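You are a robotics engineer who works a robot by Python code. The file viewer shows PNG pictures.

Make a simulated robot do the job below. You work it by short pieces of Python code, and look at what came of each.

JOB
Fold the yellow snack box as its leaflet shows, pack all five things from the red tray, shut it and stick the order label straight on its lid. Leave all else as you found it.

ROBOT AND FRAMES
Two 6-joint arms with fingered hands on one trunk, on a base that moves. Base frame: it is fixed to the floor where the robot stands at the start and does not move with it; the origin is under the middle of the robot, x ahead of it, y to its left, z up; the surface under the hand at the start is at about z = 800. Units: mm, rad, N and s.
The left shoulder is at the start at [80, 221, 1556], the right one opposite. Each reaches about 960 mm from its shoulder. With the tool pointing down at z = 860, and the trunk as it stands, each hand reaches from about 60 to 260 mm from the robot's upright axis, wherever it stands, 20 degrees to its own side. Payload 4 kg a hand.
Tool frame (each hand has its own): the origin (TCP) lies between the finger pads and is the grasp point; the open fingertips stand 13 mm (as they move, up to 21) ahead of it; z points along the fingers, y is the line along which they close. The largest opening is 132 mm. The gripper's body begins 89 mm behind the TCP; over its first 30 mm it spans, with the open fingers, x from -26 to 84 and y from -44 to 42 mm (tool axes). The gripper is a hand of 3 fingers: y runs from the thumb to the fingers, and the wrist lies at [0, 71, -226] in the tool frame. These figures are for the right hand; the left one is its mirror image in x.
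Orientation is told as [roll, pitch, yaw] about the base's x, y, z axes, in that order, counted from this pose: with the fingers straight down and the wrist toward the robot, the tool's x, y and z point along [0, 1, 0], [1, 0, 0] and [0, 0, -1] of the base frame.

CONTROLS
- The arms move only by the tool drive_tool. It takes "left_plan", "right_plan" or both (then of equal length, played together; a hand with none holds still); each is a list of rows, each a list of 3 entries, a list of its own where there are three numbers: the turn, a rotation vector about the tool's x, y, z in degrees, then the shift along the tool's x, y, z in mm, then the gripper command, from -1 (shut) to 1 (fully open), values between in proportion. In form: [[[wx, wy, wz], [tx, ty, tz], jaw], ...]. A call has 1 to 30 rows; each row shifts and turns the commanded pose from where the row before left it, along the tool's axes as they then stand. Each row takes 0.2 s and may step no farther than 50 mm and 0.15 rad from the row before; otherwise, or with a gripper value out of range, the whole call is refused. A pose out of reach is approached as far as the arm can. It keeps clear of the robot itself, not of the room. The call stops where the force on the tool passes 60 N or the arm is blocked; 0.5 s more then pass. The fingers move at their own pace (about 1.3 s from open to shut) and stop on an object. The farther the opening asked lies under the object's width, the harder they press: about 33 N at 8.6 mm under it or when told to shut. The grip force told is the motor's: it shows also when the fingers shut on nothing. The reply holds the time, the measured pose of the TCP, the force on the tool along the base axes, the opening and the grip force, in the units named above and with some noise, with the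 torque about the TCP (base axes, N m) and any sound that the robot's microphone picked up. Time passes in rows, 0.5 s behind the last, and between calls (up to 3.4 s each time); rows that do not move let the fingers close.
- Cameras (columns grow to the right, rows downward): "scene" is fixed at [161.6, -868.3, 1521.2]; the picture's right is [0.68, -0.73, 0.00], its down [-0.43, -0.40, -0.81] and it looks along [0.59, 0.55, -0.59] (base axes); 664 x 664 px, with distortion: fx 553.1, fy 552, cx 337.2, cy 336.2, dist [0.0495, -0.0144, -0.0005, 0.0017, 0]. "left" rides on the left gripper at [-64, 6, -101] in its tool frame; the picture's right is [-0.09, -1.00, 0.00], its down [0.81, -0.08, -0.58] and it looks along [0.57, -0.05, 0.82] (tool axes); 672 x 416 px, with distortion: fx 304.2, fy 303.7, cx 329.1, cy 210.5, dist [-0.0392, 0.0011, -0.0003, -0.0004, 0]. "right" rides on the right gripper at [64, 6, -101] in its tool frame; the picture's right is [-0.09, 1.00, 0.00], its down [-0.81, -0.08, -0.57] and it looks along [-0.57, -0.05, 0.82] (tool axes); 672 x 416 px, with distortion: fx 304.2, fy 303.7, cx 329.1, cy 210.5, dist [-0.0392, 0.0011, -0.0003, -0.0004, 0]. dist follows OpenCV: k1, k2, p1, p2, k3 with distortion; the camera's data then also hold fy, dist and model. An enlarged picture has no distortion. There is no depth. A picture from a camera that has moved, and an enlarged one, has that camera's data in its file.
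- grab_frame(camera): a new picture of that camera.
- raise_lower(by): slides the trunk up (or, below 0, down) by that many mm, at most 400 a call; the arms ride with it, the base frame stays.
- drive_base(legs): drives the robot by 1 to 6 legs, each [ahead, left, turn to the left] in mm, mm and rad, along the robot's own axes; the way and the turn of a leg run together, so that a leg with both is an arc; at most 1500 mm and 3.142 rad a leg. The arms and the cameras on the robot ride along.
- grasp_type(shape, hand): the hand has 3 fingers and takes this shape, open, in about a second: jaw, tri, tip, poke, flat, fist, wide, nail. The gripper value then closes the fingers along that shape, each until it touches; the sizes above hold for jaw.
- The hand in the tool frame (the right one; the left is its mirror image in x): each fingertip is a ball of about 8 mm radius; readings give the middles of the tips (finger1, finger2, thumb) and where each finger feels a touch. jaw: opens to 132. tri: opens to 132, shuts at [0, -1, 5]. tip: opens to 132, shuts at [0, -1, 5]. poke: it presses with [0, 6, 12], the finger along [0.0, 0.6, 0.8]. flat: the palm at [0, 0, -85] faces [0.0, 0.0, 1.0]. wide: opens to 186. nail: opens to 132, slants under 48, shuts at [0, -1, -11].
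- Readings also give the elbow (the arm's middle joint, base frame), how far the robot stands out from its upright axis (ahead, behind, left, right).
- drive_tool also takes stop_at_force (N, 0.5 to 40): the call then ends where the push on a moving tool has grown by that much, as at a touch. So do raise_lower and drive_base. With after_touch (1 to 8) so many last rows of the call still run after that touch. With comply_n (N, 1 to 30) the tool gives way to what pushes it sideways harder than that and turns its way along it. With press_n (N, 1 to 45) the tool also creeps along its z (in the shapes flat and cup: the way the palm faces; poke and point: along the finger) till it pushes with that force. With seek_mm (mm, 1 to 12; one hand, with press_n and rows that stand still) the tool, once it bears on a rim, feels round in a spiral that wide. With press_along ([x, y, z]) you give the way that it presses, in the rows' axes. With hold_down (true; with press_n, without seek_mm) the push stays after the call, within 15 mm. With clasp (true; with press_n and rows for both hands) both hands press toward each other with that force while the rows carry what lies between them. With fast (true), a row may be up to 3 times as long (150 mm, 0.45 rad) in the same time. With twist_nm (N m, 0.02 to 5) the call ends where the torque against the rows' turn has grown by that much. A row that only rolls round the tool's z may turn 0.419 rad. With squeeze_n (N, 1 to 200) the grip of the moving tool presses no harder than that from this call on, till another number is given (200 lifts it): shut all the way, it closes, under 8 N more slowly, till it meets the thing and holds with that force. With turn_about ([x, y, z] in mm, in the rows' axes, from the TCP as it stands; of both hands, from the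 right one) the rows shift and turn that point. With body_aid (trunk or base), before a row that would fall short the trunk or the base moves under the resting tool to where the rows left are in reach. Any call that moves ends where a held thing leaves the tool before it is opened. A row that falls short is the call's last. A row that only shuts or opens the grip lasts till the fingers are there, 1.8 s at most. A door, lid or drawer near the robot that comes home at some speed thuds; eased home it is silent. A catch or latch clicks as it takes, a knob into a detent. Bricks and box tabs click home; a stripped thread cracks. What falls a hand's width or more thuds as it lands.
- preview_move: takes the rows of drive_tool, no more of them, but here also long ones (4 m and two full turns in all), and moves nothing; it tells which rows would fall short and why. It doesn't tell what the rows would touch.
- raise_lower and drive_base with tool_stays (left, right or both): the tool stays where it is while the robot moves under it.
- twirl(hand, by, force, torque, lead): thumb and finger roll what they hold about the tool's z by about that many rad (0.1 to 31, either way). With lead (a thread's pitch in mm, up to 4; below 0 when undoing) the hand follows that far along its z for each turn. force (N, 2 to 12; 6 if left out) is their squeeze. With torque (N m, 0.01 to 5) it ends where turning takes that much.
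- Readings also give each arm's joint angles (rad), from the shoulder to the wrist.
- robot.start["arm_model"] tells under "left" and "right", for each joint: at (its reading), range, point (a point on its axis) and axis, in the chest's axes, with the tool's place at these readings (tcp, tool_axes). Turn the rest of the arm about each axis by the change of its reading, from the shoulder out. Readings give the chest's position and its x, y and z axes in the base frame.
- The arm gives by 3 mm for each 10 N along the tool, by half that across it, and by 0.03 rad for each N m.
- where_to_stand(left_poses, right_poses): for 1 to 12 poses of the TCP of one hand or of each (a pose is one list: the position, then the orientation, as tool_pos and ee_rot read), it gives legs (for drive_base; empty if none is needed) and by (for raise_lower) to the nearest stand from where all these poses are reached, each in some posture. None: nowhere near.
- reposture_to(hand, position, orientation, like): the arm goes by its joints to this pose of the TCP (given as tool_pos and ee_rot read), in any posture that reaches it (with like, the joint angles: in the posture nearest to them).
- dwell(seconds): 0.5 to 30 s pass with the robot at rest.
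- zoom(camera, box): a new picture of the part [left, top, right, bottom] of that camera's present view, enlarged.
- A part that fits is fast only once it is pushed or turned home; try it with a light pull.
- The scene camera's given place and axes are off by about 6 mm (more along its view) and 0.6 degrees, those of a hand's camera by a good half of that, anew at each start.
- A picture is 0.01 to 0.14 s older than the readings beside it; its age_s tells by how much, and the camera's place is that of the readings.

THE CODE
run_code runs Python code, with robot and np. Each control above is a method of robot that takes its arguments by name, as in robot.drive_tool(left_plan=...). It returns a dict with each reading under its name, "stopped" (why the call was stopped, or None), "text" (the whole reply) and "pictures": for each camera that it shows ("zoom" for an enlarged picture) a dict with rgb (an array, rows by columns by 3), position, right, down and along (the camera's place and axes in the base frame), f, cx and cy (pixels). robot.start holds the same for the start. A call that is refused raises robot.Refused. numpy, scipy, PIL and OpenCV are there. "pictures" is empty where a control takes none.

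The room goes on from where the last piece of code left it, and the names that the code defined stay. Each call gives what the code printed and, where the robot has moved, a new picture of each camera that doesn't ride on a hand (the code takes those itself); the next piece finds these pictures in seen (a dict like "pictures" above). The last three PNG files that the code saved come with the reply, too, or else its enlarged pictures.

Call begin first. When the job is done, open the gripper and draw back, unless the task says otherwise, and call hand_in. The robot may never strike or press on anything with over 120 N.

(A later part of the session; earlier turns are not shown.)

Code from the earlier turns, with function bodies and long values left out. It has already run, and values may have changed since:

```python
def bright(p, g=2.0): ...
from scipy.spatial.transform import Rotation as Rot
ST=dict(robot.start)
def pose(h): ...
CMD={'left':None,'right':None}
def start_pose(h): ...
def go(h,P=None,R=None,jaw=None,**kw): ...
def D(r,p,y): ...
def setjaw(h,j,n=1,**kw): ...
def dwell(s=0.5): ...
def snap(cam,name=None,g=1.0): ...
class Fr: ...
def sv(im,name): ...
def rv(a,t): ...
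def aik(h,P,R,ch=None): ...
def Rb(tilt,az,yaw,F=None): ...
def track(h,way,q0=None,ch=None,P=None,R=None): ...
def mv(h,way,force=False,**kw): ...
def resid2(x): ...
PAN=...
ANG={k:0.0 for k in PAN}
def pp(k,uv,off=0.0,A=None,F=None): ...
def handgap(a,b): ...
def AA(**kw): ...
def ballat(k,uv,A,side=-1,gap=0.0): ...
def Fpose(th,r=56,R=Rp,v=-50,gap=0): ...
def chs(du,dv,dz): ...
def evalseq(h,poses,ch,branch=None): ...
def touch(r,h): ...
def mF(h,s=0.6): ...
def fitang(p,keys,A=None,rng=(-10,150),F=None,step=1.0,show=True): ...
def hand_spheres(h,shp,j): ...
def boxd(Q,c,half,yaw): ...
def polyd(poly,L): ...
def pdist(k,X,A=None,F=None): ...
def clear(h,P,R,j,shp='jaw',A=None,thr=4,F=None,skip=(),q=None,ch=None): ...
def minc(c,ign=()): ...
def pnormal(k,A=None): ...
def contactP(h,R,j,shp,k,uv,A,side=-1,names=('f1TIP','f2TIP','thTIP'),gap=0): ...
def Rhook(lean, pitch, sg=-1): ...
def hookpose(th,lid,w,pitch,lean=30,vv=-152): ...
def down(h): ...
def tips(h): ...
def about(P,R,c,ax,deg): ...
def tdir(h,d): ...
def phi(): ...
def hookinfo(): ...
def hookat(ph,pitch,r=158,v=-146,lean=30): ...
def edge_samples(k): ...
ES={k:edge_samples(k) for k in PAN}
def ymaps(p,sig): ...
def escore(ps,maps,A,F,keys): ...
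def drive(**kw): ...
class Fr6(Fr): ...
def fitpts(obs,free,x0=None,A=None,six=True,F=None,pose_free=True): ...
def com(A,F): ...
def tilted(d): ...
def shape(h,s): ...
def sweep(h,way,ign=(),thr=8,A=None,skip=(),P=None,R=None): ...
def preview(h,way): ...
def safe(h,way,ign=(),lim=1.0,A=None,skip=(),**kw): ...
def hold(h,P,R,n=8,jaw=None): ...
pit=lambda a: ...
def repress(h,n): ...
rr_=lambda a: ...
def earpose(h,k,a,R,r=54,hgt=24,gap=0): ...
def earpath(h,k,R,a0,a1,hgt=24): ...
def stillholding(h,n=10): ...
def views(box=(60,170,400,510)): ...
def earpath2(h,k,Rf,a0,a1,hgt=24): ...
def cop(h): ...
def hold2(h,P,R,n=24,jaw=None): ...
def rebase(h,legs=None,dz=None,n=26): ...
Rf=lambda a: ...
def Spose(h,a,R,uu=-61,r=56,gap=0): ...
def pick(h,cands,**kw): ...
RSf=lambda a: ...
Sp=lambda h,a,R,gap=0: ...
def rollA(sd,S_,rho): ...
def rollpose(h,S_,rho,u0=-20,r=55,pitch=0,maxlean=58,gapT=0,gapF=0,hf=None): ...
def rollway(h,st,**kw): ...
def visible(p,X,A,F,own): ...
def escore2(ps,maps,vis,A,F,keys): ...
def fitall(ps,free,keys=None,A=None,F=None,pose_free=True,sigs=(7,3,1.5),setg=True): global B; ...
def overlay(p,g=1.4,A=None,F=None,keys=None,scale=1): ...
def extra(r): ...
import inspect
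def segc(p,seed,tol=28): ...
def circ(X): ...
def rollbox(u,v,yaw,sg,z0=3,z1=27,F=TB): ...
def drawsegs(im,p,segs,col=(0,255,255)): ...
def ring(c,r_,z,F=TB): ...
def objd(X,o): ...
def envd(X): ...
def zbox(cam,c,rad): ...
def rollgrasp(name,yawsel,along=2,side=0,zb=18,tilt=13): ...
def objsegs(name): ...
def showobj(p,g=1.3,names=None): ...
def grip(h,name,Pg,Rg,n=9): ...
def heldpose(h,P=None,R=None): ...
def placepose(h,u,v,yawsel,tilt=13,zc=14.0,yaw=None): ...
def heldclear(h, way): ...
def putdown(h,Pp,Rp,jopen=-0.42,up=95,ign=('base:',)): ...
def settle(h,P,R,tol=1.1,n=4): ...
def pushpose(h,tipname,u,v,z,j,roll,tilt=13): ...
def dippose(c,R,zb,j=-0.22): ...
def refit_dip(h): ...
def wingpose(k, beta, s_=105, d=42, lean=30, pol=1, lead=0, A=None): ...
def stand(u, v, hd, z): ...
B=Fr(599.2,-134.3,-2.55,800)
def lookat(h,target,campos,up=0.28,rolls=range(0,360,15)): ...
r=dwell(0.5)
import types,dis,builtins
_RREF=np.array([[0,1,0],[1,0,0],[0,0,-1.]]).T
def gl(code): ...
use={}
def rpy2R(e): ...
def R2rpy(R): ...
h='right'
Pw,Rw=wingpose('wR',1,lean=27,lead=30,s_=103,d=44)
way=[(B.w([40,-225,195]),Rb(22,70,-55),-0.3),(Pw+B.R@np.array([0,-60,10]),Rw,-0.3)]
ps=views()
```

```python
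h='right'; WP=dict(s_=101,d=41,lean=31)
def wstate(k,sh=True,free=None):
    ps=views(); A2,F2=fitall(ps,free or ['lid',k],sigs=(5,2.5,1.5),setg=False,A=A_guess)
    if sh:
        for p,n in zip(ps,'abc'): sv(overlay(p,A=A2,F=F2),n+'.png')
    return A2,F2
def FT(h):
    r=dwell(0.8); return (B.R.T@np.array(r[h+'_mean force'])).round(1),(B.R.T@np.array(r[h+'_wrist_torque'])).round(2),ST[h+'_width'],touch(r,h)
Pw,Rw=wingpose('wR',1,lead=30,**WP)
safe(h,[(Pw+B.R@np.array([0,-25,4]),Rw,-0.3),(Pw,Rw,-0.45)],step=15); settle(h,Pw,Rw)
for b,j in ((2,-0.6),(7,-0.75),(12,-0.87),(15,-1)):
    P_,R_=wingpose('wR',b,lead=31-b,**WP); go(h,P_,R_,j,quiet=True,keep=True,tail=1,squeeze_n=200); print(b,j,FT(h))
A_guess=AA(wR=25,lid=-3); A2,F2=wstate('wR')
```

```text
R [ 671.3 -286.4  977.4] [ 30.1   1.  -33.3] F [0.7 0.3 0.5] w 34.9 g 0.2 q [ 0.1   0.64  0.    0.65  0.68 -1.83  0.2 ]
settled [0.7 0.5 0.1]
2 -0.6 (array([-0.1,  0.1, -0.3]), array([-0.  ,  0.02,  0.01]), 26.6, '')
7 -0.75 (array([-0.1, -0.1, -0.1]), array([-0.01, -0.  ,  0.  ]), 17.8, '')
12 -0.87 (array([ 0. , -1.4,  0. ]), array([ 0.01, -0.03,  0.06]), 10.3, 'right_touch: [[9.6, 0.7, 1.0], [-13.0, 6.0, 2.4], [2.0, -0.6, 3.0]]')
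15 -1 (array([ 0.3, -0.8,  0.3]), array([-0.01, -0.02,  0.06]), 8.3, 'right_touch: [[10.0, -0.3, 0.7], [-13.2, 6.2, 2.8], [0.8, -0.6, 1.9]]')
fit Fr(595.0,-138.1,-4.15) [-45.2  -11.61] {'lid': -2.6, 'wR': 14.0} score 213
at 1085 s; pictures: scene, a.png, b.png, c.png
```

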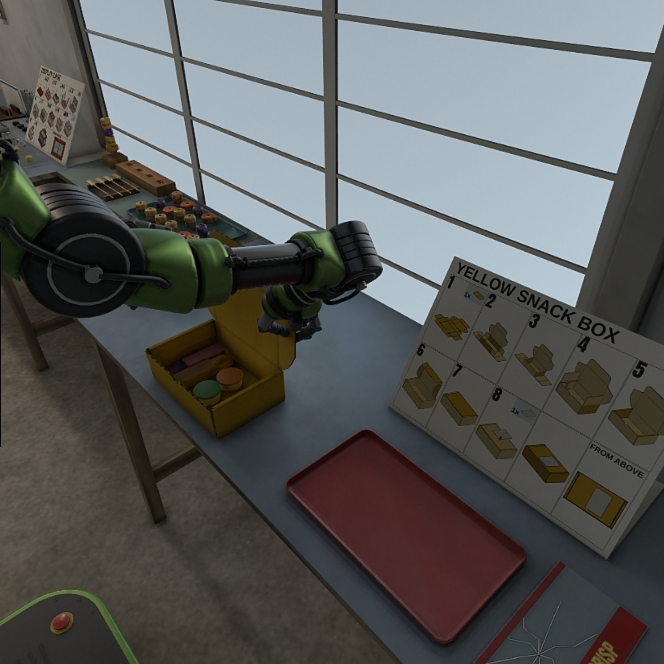

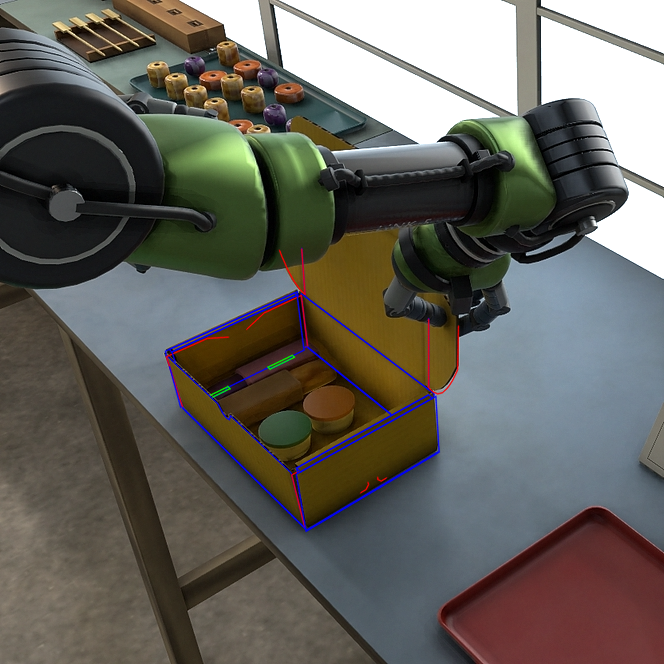

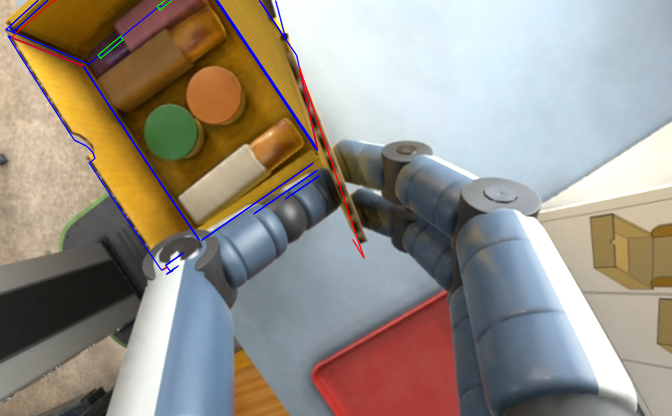

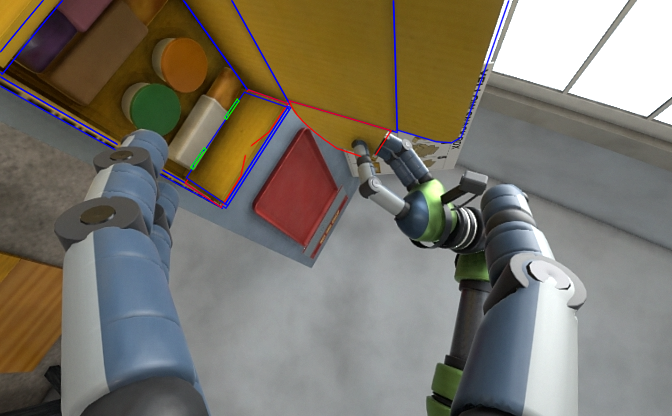

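```python
r=dwell(1.0); print(r['text'][r['text'].index('right_tool_pos'):])
z=zbox('left',pose('right')[0],70); sv(overlay(z,A=A2,F=F2),'a.png')
z=zbox('scene',B.w([-20,-60,20]),150); sv(overlay(z,A=A2,F=F2),'b.png')
```

```text
right_tool_pos: [661.2, -284.1, 979.0]
right_ee_rot: [0.537, 0.017, -0.587]
right_force: [-0.4, -1.7, 0.2]
right_mean force: [0.05, -1.02, 0.02]
right_wrist_torque: [-0.05, -0.06, 0.06]
right_width: 8.0
right_finger_force: 33.0
right_shape: jaw
right_fingertips: [[11.9, 4.6, 2.7], [-11.8, 9.7, 4.0], [0.0, -6.0, 1.4]]
right_touch: [[9.9, 0.0, 1.4], [-12.9, 5.7, 3.0], [0.7, -1.0, 2.2]]
right_joint angles: [0.105, 0.572, 0.0, 0.78, 0.702, -1.871, 0.237]
right_elbow: [334.9, -359.7, 1282.8]
trunk travel left (down, up): [-831.0, 9.0]
robot x, y, heading: [41.8, -88.9, -0.078]
stands out: [698.0, 290.0, 296.0, 338.0]
chest position: [46.5, -91.6, 1577.8]
chest axes: [[0.9967, -0.081, -0.0023], [0.081, 0.9967, 0.0003], [0.0022, -0.0005, 1.0]]
at 1086 s; pictures: scene, a.png, b.png
```

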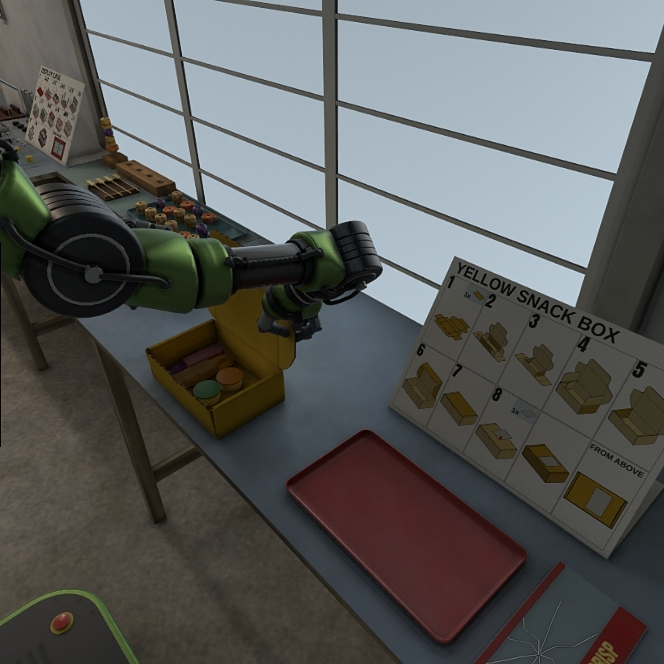

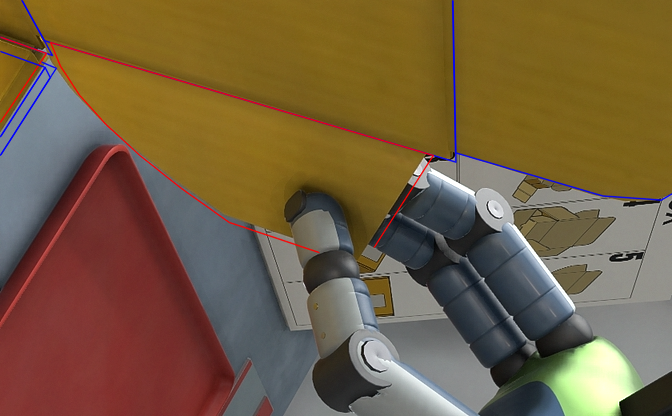

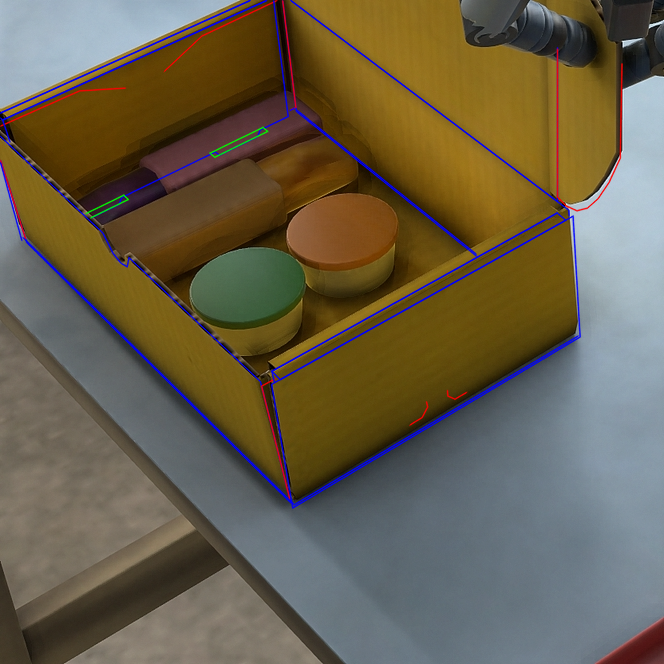

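```python
h='right'; B=F2; ANG.update(lid=A2['lid'],wR=A2['wR'])
def crease(k,A=None):
    sg=1 if k=='wL' else -1; a,b=pp('lid',[(150,sg*105.5),(284,sg*105.5)],0,A); return a,(b-a)/np.linalg.norm(b-a)*sg
CR=crease('wR'); print(CR)
def turn(h,CR,deg,extra=0,step=4):
    P,R=start_pose(h); n=max(1,int(np.ceil(abs(deg)/step))); way=[]
    for i in range(1,n+1):
        Q=rv(CR[1],np.radians(deg*i/n)); way.append((CR[0]+Q@(P-CR[0]),rv(CR[1],np.radians(extra*i/n))@Q@R,None))
    mv(h,way,keep=True,quiet=True,stop_at_force=8); f=FT(h); print(deg,f[:3],np.round(ST[h+'_fingertips'],1)[:,1])
turn(h,CR,10)
A_guess=AA(wR=24); A2,F2=wstate('wR')
```

```text
(array([ 664.89, -248.96,  876.2 ]), array([-0.08,  0.01, -1.  ]))
10 (array([-0.1, -0.4, -0.9]), array([-0.04, -0.  ,  0.1 ]), 8.1) [ 4.6  9.7 -6. ]
fit Fr(593.6,-136.6,-4.71) [-46.63 -10.22] {'lid': -3.3, 'wR': 21.4} score 210
at 1088 s; pictures: scene, a.png, b.png, c.png
```

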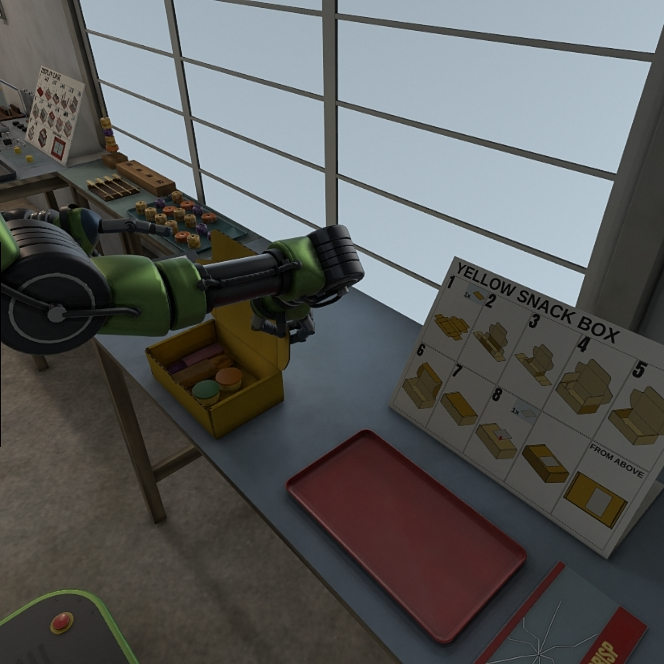

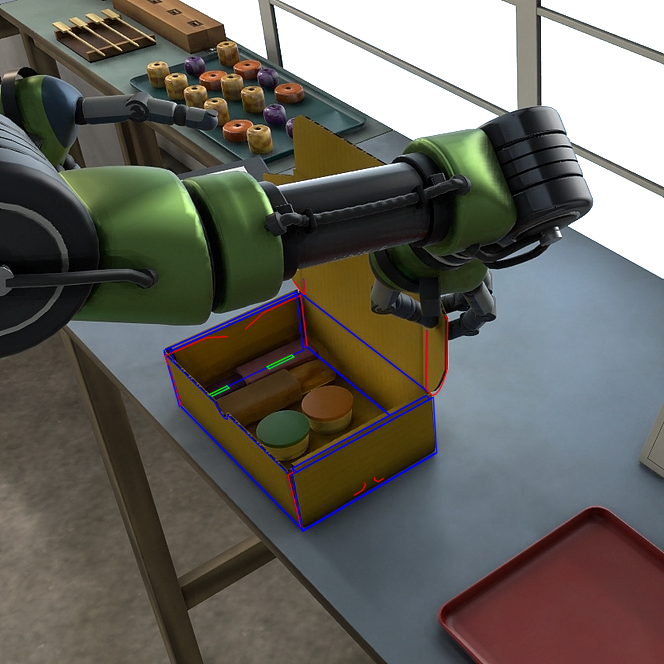

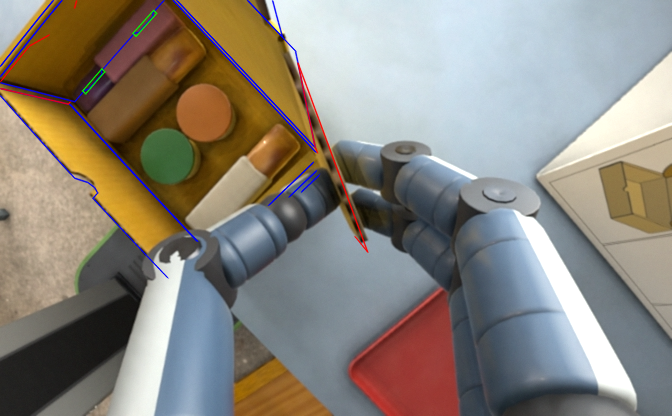

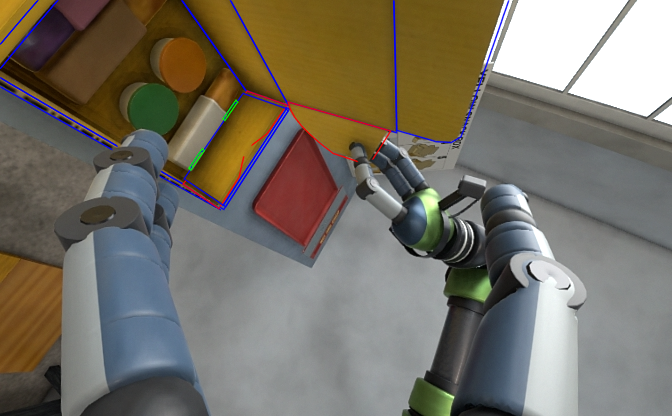

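```python
B=F2; ANG.update(lid=A2['lid'],wR=A2['wR']); CMD['right']=None
h='left'
cands=[]
for tilt,yaw in ((10,90),(15,90),(20,90)):
    R=Rb(tilt,0,yaw); cands.append([(B.w([-60,135,200]),Rb(15,-30,115),-0.3),(B.w([-35,113,115]),R,-0.4)])
    print(tilt,np.round(track(h,cands[-1]+[(B.w([-25,113,62]),R)])[:2],2),sweep(h,cands[-1]+[(B.w([-25,113,62]),R,-0.4)]))
P,R=pose('right'); Q=rv(CR[1],np.radians(103)); Pe,Re=CR[0]+Q@(P-CR[0]),Q@R
print(handgap((B.w([-25,113,62]),Rb(15,0,90),-0.9),(Pe,Re,-0.95)),np.round(track('right',[(CR[0]+rv(CR[1],np.radians(a))@(P-CR[0]),rv(CR[1],np.radians(a))@R) for a in (25,50,75,103)])[0],2),clear('right',Pe,Re,-0.96,A=AA(wR=125),thr=10))
pick(h,cands[1:]); dwell(0.5)
A_guess=AA(); A2,F2=wstate('wR')
```

```text
10 [0.7  0.11] ({}, (np.float64(192.4), 'thTIP', 'cam'))
15 [0.75 0.11] ({}, (np.float64(192.4), 'thTIP', 'cam'))
20 [0.75 0.11] ({}, (np.float64(192.4), 'thTIP', 'cam'))
(np.float64(90.0), 'body', 'clamp') 0.2 {'lid:thp': -0.5, 'lid:thm': -3.4, 'lid:thd': 6.7, 'tuck:thp': -0.3, 'tuck:thm': 1.4, 'wR:f1d': -0.1, 'wR:f1TIP': -2.5, 'wR:f2m': 7.1, 'wR:f2d': -5.3, 'wR:f2TIP': -7.8, 'wR:thd': 2.8, 'wR:thTIP': 0.2}
  L [567.8 -20.3 915.1] [-14.8  -0.2  85.3] F [-0.6 -0.6 -1.2] w 39.4 g 0.0 q [-0.1   0.01  0.    1.47  0.71 -1.24  1.42]
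fit Fr(596.5,-130.9,-5.05) [-44.21  -4.32] {'lid': -3.1, 'wR': 19.1} score 156
at 1091 s; pictures: scene, a.png, b.png, c.png
```

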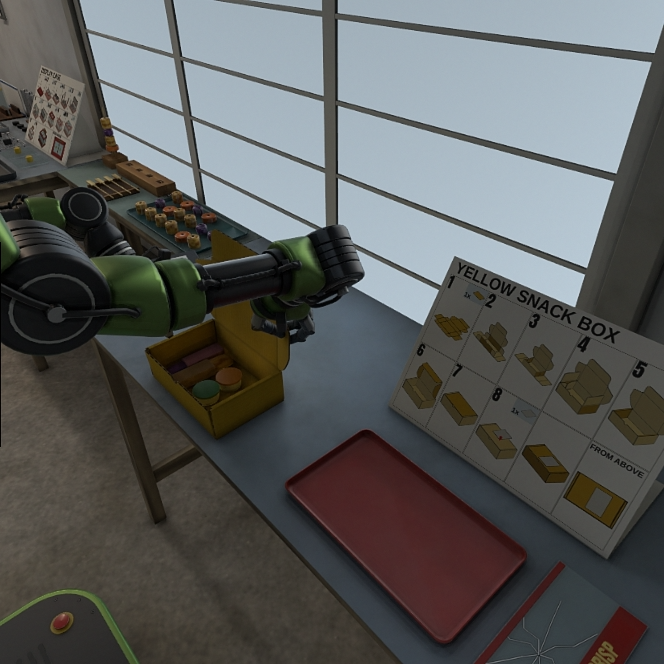

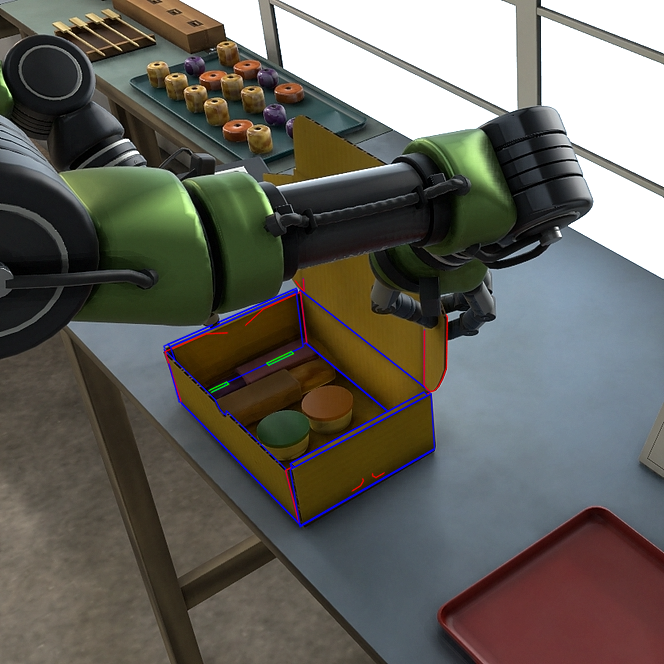

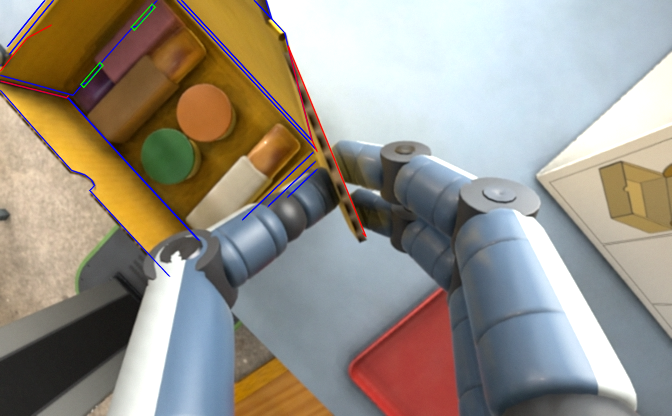

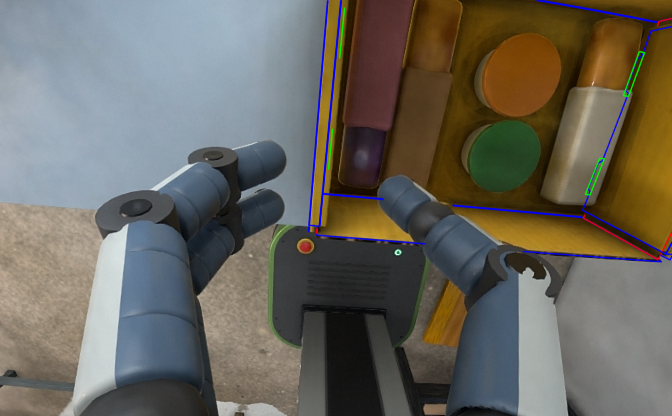

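```python
h='right'; P,R=pose(h)
for dz in (2,4,6,8,10):
    go(h,P-[0,0,dz],R,quiet=True,keep=True); f=FT(h); print(dz,f[:2],(pose(h)[0]-P).round(1))
    if f[0][2]>0.6: break
A_guess=AA(); A2,F2=wstate('wR',free=['lid','wR','K'])
```

```text
2 (array([-0.6, -1.2,  4.2]), array([-0.01,  0.02,  0.09])) [ 0.6  0.  -0.3]
fit Fr(596.5,-131.0,-4.91) [-44.26  -4.39] {'lid': -3.3, 'wR': 19.1, 'K': 88.0} score 158
at 1093 s; pictures: scene, a.png, b.png, c.png
```

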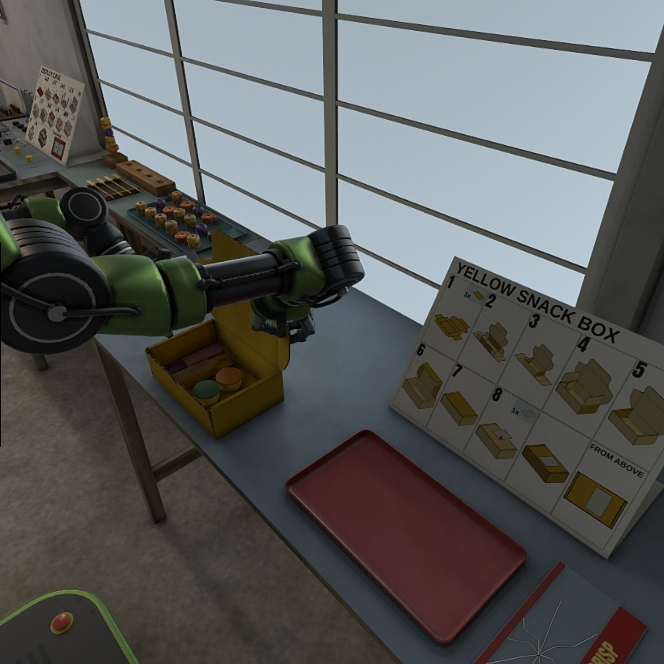

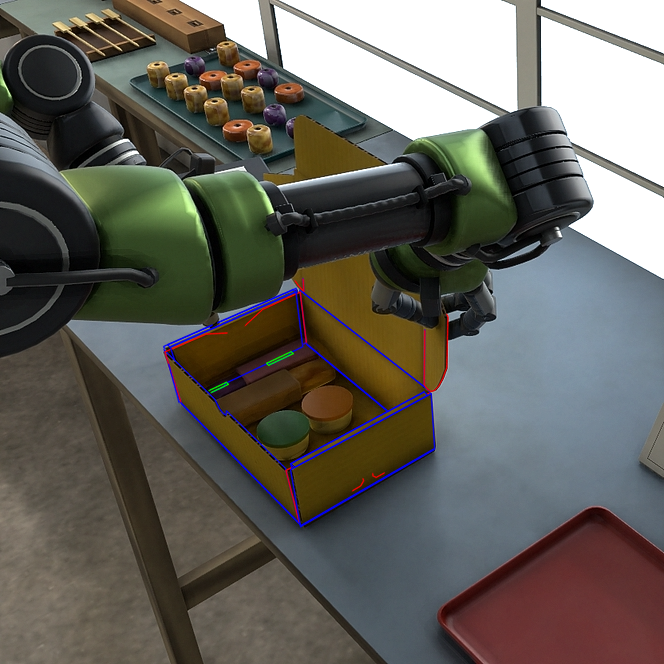

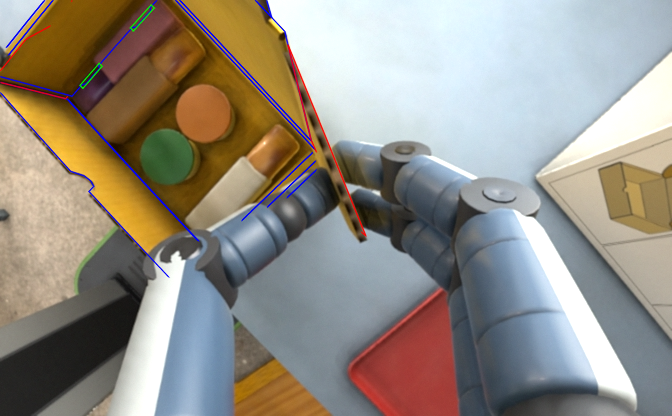

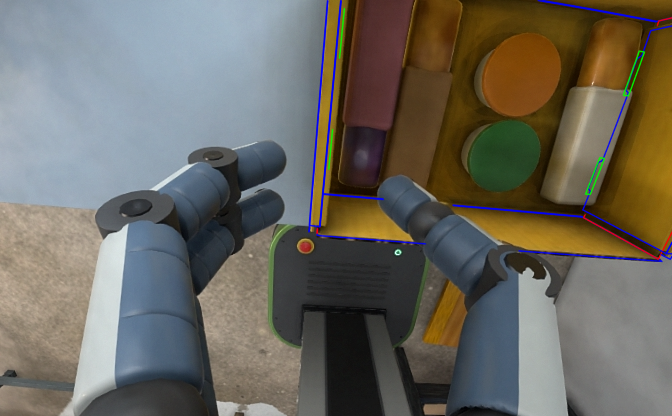

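```python
B=F2; ANG.update(lid=A2['lid'],wR=A2['wR'])
P,R=start_pose('right'); go('right',P+[0,0,1.2],R,quiet=True,keep=True)
h='left'; R=Rb(15,0,90); safe(h,[(B.w([-28,113,95]),R,-0.5),(B.w([-25,113,63]),R,-0.5)],step=15); settle(h,B.w([-25,112.8,63]),R)
setjaw(h,-1,n=1,squeeze_n=8); dwell(0.5); print(FT(h),tips(h).round(1)); print(FT('right'))
CR=crease('wR'); print(CR)
for i in range(2): turn('right',CR,20); print('   L',FT('left')[:2])
A_guess=AA(wR=59); A2,F2=wstate('wR')
```

```text
L [579.7 -16.3 863.5] [-15.    0.1  85.3] F [-0.2  0.9  0.2] w 33.3 g 0.0 q [-0.08  0.09  0.    1.22  0.77 -1.12  1.27]
settled [ 0.7 -0.5 -1.8]
(array([ 0.3, -1.1,  0.3]), array([ 0.03, -0.01,  0.02]), 7.2, 'left_touch: [[-11.5, 4.5, 5.2], [10.5, 3.8, 4.8], [0.7, -5.6, 4.3]]') [[-11.  122.8  59.2]
 [-34.3 121.9  53. ]
 [-23.  100.1  56.6]]
(array([-0.3,  0.2,  0.8]), array([0.01, 0.03, 0.09]), 7.3, 'right_touch: [[10.9, -0.3, 1.4], [-12.4, 5.2, 3.2], [0.9, -2.0, 2.5]]')
(array([ 664.95, -242.76,  876.19]), array([-0.09,  0.01, -1.  ]))
20 (array([-0.7, -0.9,  0. ]), array([0.03, 0.01, 0.08]), 7.0) [ 3.8  9.7 -7.2]
   L (array([-0.1,  0.3,  0.3]), array([0.02, 0.02, 0.02]))
20 (array([-0.4, -0.9, -0.2]), array([0.05, 0.01, 0.05]), 6.9) [ 3.8  8.5 -7.2]
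   L (array([-0. ,  1.1,  0. ]), array([ 0.05, -0.01,  0.01]))
fit Fr(600.0,-123.7,-3.97) [-41.34   3.11] {'lid': -2.6, 'wR': 55.8} score 169
at 1107 s; pictures: scene, a.png, b.png, c.png
```

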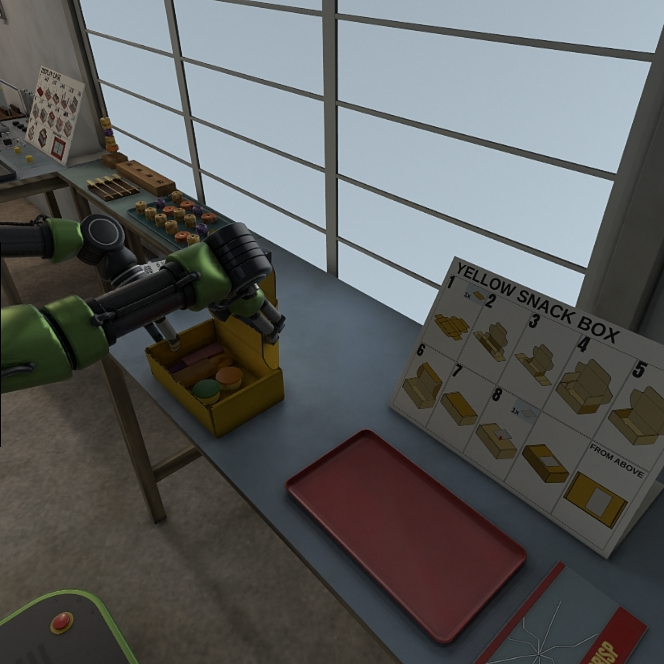

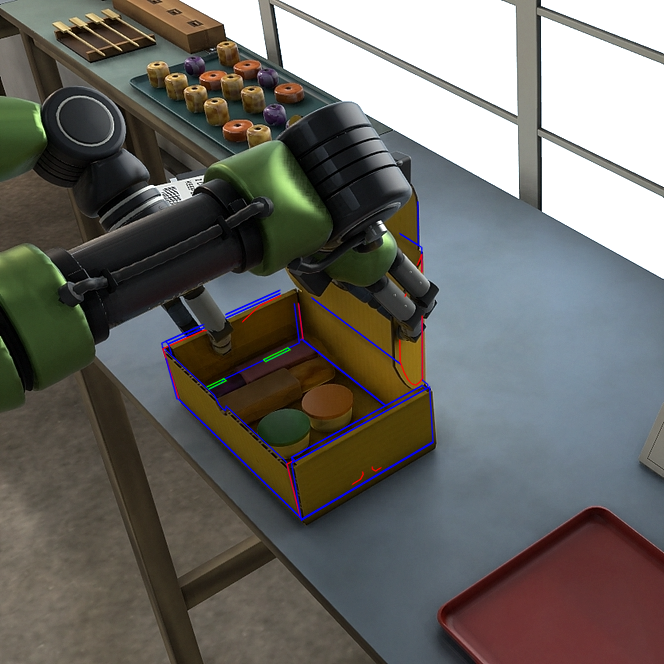

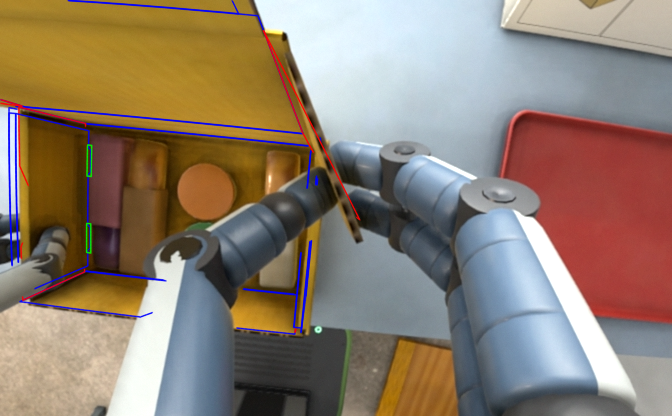

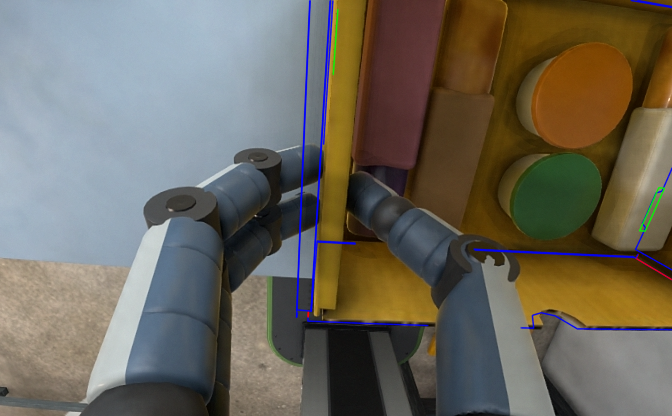

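```python
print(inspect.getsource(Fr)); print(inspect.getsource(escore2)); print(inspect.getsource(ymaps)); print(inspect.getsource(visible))
z=zbox('scene',B.w([0,-90,40]),130); sv(overlay(z,A=AA(wR=59)),'a.png'); sv(bright(z,1.8),'b.png')
sv(overlay(snap('right'),A=AA(wR=59)),'c.png')
```

```text
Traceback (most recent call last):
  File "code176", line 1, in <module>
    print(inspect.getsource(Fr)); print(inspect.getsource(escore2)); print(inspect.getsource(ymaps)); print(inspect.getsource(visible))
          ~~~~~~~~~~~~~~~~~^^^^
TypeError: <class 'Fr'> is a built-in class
at 1107 s; pictures: none, as the robot has not moved
```

```python
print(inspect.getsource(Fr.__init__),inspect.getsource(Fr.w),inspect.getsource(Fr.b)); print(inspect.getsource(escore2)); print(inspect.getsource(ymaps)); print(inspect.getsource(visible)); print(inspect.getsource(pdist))
z=zbox('scene',B.w([0,-90,40]),130); sv(overlay(z,A=AA(wR=59)),'a.png'); sv(bright(z,1.8),'b.png')
sv(overlay(snap('right'),A=AA(wR=59)),'c.png')
```

```text
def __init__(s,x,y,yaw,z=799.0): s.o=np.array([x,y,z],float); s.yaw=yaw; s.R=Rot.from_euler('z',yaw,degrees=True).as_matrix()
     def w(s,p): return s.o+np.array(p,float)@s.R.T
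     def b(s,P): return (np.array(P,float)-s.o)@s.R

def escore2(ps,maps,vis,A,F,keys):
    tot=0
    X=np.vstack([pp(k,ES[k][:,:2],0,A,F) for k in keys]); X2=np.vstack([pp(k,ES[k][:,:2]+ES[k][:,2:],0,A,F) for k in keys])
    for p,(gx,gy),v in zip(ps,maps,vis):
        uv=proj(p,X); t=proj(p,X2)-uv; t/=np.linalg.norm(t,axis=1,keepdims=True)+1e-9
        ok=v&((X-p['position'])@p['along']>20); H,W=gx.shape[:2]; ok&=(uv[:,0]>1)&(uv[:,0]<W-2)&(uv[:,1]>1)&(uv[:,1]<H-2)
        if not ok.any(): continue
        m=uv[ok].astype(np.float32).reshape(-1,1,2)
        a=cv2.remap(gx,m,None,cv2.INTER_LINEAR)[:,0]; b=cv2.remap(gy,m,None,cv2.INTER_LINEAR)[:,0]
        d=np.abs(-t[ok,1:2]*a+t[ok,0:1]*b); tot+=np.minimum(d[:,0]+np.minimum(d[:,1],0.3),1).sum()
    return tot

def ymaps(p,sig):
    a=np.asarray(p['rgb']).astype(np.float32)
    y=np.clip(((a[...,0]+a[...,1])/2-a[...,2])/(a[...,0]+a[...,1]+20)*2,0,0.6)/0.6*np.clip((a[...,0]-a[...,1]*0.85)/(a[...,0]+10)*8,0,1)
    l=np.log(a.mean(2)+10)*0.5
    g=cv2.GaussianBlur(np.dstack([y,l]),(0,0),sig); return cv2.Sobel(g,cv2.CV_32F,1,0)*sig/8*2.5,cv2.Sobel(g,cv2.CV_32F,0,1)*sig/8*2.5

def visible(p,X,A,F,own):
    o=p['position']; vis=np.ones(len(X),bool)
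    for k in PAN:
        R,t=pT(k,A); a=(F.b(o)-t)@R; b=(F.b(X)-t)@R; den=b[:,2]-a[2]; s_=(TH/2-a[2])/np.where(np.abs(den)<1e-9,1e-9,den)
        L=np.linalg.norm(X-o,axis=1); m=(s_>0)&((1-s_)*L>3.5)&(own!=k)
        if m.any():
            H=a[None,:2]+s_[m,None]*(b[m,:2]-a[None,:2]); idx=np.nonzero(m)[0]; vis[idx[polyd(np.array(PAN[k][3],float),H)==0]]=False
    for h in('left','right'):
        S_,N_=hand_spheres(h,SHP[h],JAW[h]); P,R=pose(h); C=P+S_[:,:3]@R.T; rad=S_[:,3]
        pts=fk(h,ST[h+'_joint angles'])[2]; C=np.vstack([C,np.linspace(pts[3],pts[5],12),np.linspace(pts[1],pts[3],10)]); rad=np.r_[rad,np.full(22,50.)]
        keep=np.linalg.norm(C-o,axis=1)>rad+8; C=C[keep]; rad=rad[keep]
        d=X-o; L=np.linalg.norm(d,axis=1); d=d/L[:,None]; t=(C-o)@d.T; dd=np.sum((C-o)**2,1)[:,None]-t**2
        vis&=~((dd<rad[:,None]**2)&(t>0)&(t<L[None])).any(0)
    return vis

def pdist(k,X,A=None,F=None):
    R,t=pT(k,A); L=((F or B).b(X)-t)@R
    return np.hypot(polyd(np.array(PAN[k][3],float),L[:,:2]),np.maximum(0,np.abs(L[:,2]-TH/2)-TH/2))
at 1107 s; pictures: a.png, b.png, c.png
```

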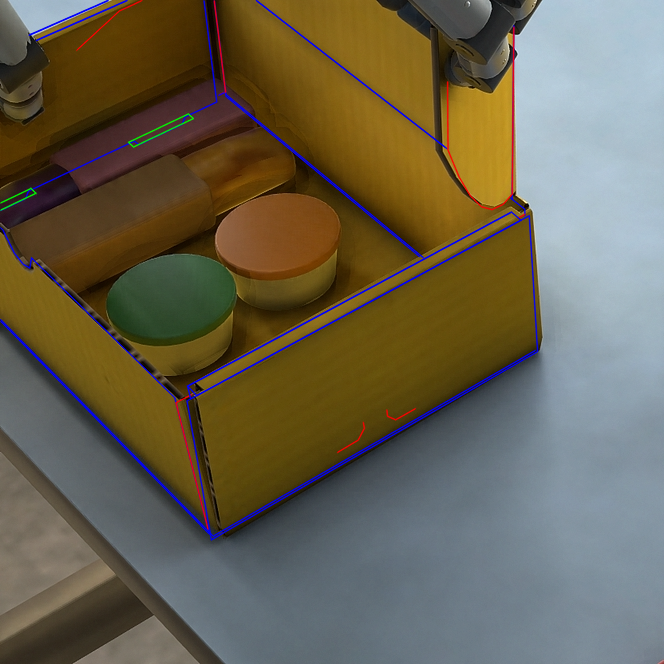

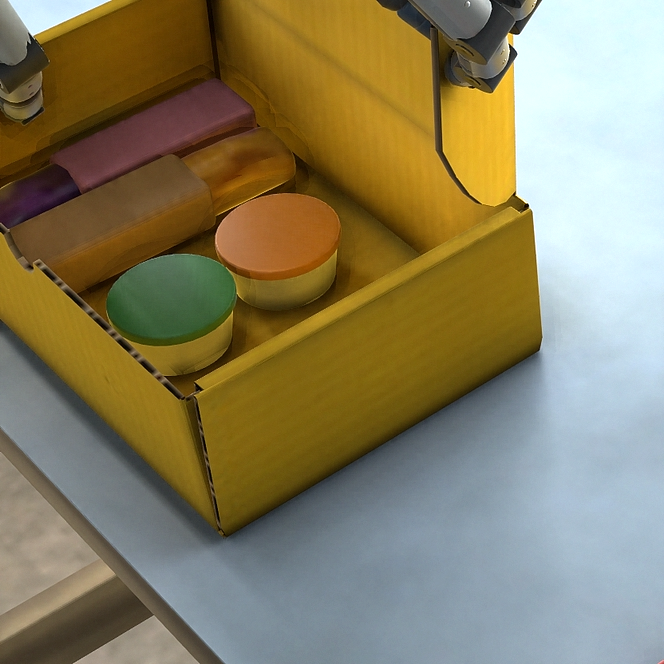

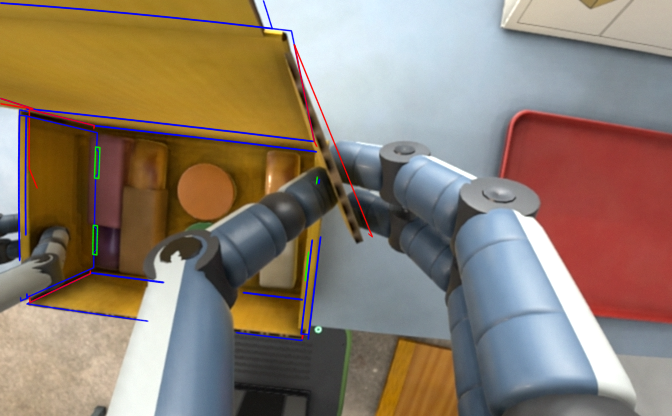

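```python
def Fr6(x):
    F=Fr(x[0],x[1],x[2],800+x[5]); F.R=F.R@Rot.from_euler('xy',x[3:5],degrees=True).as_matrix(); return F
def fit6(ps,free,A=None,F=None,sigs=(4,2.5,1.5),tilt=True,keys=None,pose_free=True):
    from scipy.optimize import minimize
    A=dict(A or ANG); F=F or B; keys=keys or [k for k in PAN if k[0]!='e']; own=np.concatenate([[k]*len(ES[k]) for k in keys])
    x=np.array([F.o[0],F.o[1],F.yaw,0,0,0]+[A[k] for k in free],float); sc=np.array([1,1,0.4,0.4,0.4,1]+[1.0]*len(free))
    act=[i for i in range(len(x)) if (i>=6 or (pose_free and (i<3 or tilt)))]
    def un(x):
        A2=dict(A); A2.update({k:float(v) for k,v in zip(free,x[6:])}); return A2,Fr6(x)
    for sg in sigs:
        A2,F2=un(x); X=np.vstack([pp(k,ES[k][:,:2],0,A2,F2) for k in keys]); vis=[visible(p,X,A2,F2,own) for p in ps]; maps=[ymaps(p,sg) for p in ps]
        def f(y):
            xx=x.copy(); xx[act]+=y*sc[act]; return -escore2(ps,maps,vis,*un(xx),keys)
        n=len(act); o=minimize(f,np.zeros(n),method='Nelder-Mead',options=dict(initial_simplex=np.vstack([np.zeros(n),np.eye(n)*sg*0.6]),maxfev=350,xatol=0.1,fatol=0.1,adaptive=True))
        x[act]+=o.x*sc[act]
    A2,F2=un(x); print('fit6',x[:6].round(1),{k:round(A2[k],1) for k in free},'score %.0f'%-o.fun); return A2,F2
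def show(ps,A,F):
    for p,n in zip(ps,'abc'): sv(overlay(p,A=A,F=F,keys=[k for k in PAN if k[0]!='e']),n+'.png')
h='right'; P,R=start_pose(h)
for dz in (1.5,3,4.5,6):
    go(h,P-[0,0,dz],R,quiet=True,keep=True); f=FT(h); print(dz,f[:2])
    if f[0][2]>0.7: break
ps=views(); A2,F2=fit6(ps,['lid','wR','K'],A=AA(wR=62)); show(ps,A2,F2)
```

```text
1.5 (array([-0.6, -0.9,  3.5]), array([-0.03, -0.03,  0.06]))
fit6 [ 601.2 -129.3   -4.     0.9   -3.7    2.6] {'lid': -3.3, 'wR': 64.0, 'K': 87.1} score 163
at 1108 s; pictures: scene, a.png, b.png, c.png
```

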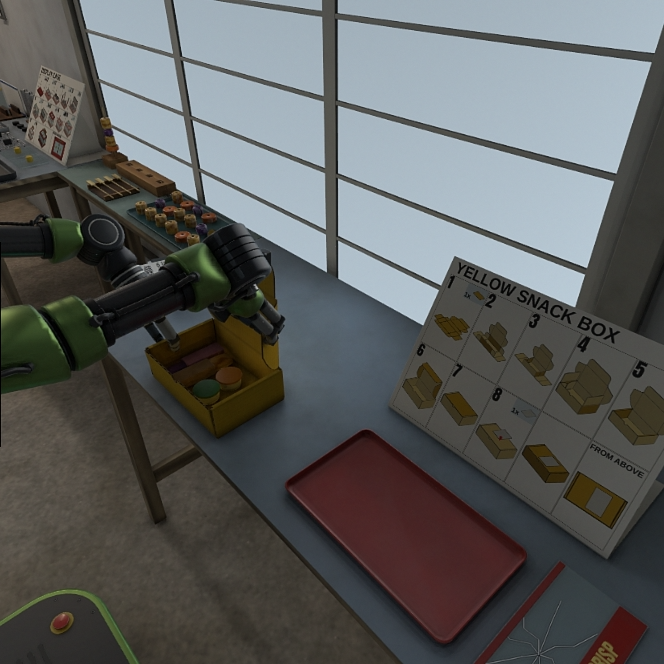

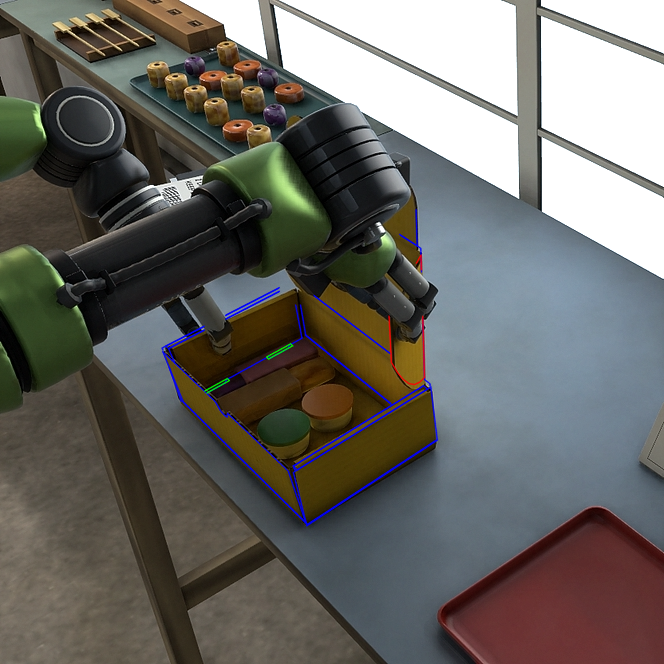

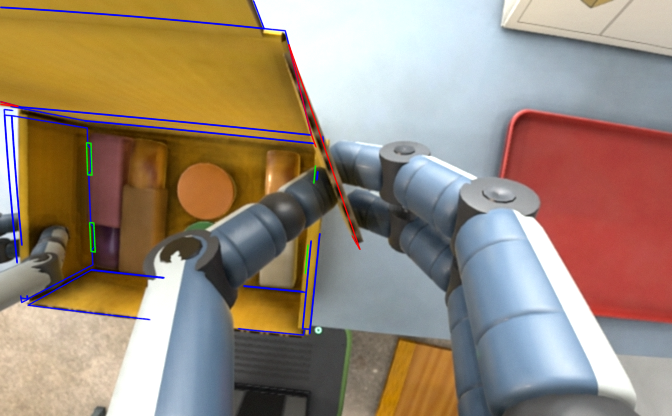

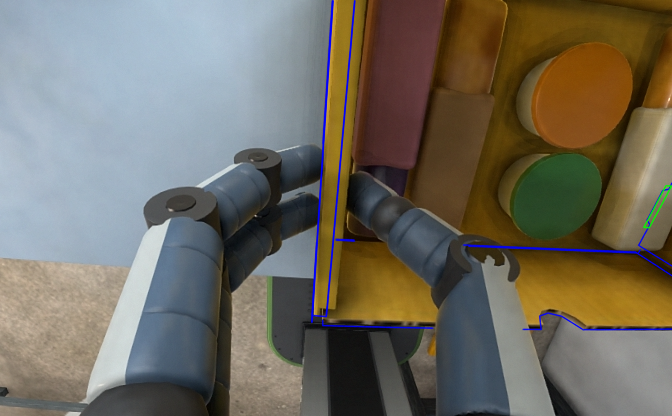

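```python
h='right'; P,R=start_pose(h); go(h,P+[0,0,1.0],R,quiet=True,keep=True)
# crease as the right camera sees it
a_,b_=pp('lid',[(150,-105.5),(284,-105.5)],0,A2,F2); print(a_,b_,CR)
Pm=(a_+b_)/2+(b_-a_)*0.25; ax=np.array([-0.04,0.0,-1]); ax/=np.linalg.norm(ax); CR=(Pm,ax)
for i in range(3): turn('right',CR,16); print('   L',FT('left')[:2])
ps=views(); A2,F2=fit6(ps,['lid','wR'],A=AA(wR=112,lid=-1),tilt=False); show(ps,A2,F2)
```

```text
[ 667.54 -240.82  882.18] [ 673.18 -243.22 1016.04] (array([ 664.95, -242.76,  876.19]), array([-0.09,  0.01, -1.  ]))
16 (array([-0.5,  0.2,  0.1]), array([-0.01,  0.01,  0.12]), 7.5) [ 3.9  8.5 -7.2]
   L (array([0.1, 0.1, 0.1]), array([-0.  ,  0.02,  0.01]))
16 (array([-0.5,  0. ,  2.1]), array([-0.03, -0.01,  0.11]), 7.6) [ 3.9  8.5 -6.4]
   L (array([0.3, 0.4, 0.1]), array([ 0.  , -0.02,  0.  ]))
16 (array([-1. ,  0.1,  3.5]), array([-0.03, -0.02,  0.04]), 7.6) [ 3.9  8.5 -6.4]
   L (array([ 0.5, -0.3,  0.1]), array([0.03, 0.  , 0.04]))
fit6 [ 598.3 -130.4   -3.9    0.     0.     0. ] {'lid': -0.5, 'wR': 109.5} score 178
at 1118 s; pictures: scene, a.png, b.png, c.png
```

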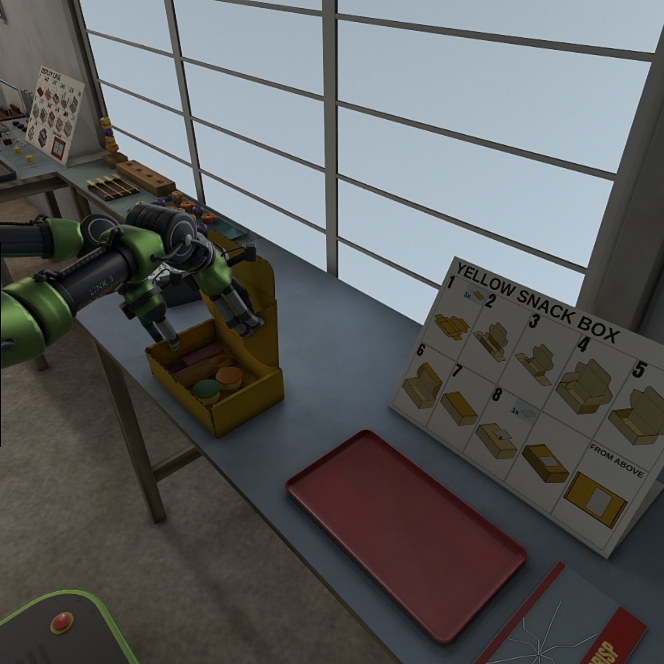

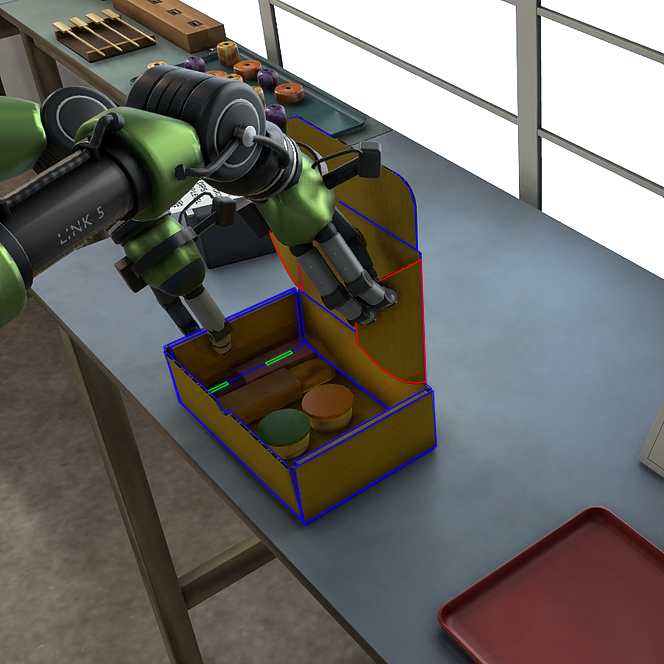

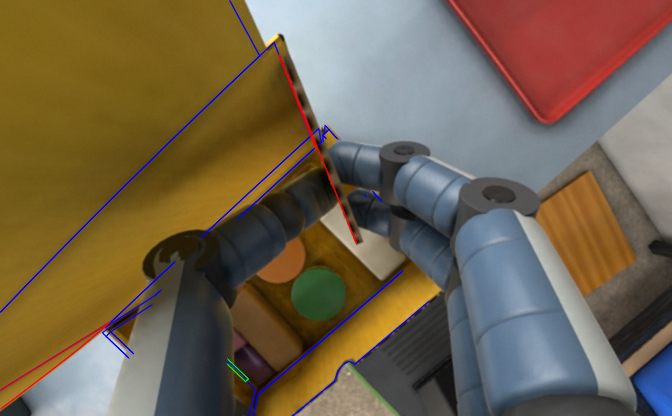

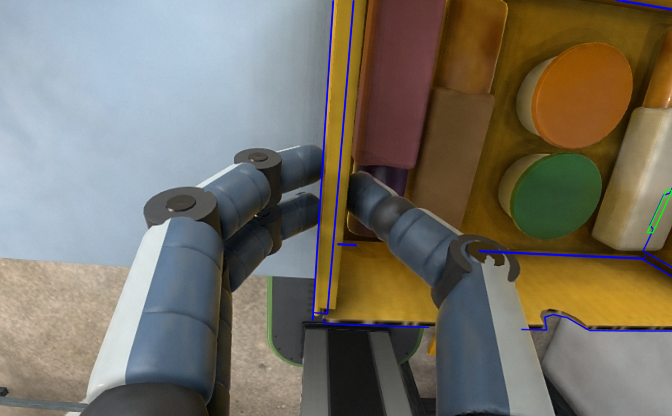

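```python
h='right'; P,R=start_pose(h); go(h,P+[0,0,1.0],R,quiet=True,keep=True)
turn(h,CR,6); turn(h,CR,6)
ps=views(); A2,F2=fit6(ps,['lid','wR'],A=AA(wR=122,lid=-1),F=F2,tilt=False); sv(overlay(ps[1],A=A2,F=F2),'b.png')
turn(h,CR,-34)
setjaw(h,-0.6,n=3); dwell(0.5); print(FT(h))
ps=views(); A2,F2=fit6(ps,['lid','wR'],A=AA(wR=86,lid=0),F=F2,tilt=False); sv(overlay(ps[1],A=A2,F=F2),'c.png'); sv(overlay(ps[0],A=A2,F=F2),'a.png')
```

```text
6 (array([ 0. ,  0.7, -0.8]), array([-0.  ,  0.02,  0.12]), 7.6) [ 3.9  8.5 -6.8]
6 (array([ 0.3,  0.6, -0.3]), array([ 0.  , -0.01,  0.09]), 7.5) [ 3.9  8.5 -6.8]
fit6 [ 598.3 -131.2   -4.3    0.     0.     0. ] {'lid': -0.4, 'wR': 120.0} score 150
-34 (array([-0.3,  2.4,  1.2]), array([0. , 0. , 0.1]), 7.5) [ 3.9  8.5 -6.8]
(array([ 0.3, -0. ,  0.1]), array([-0.02,  0.01,  0.02]), 27.9, '')
fit6 [ 598.2 -130.6   -4.2    0.     0.     0. ] {'lid': -0.5, 'wR': 84.4} score 169
at 1128 s; pictures: scene, b.png, c.png, a.png
```

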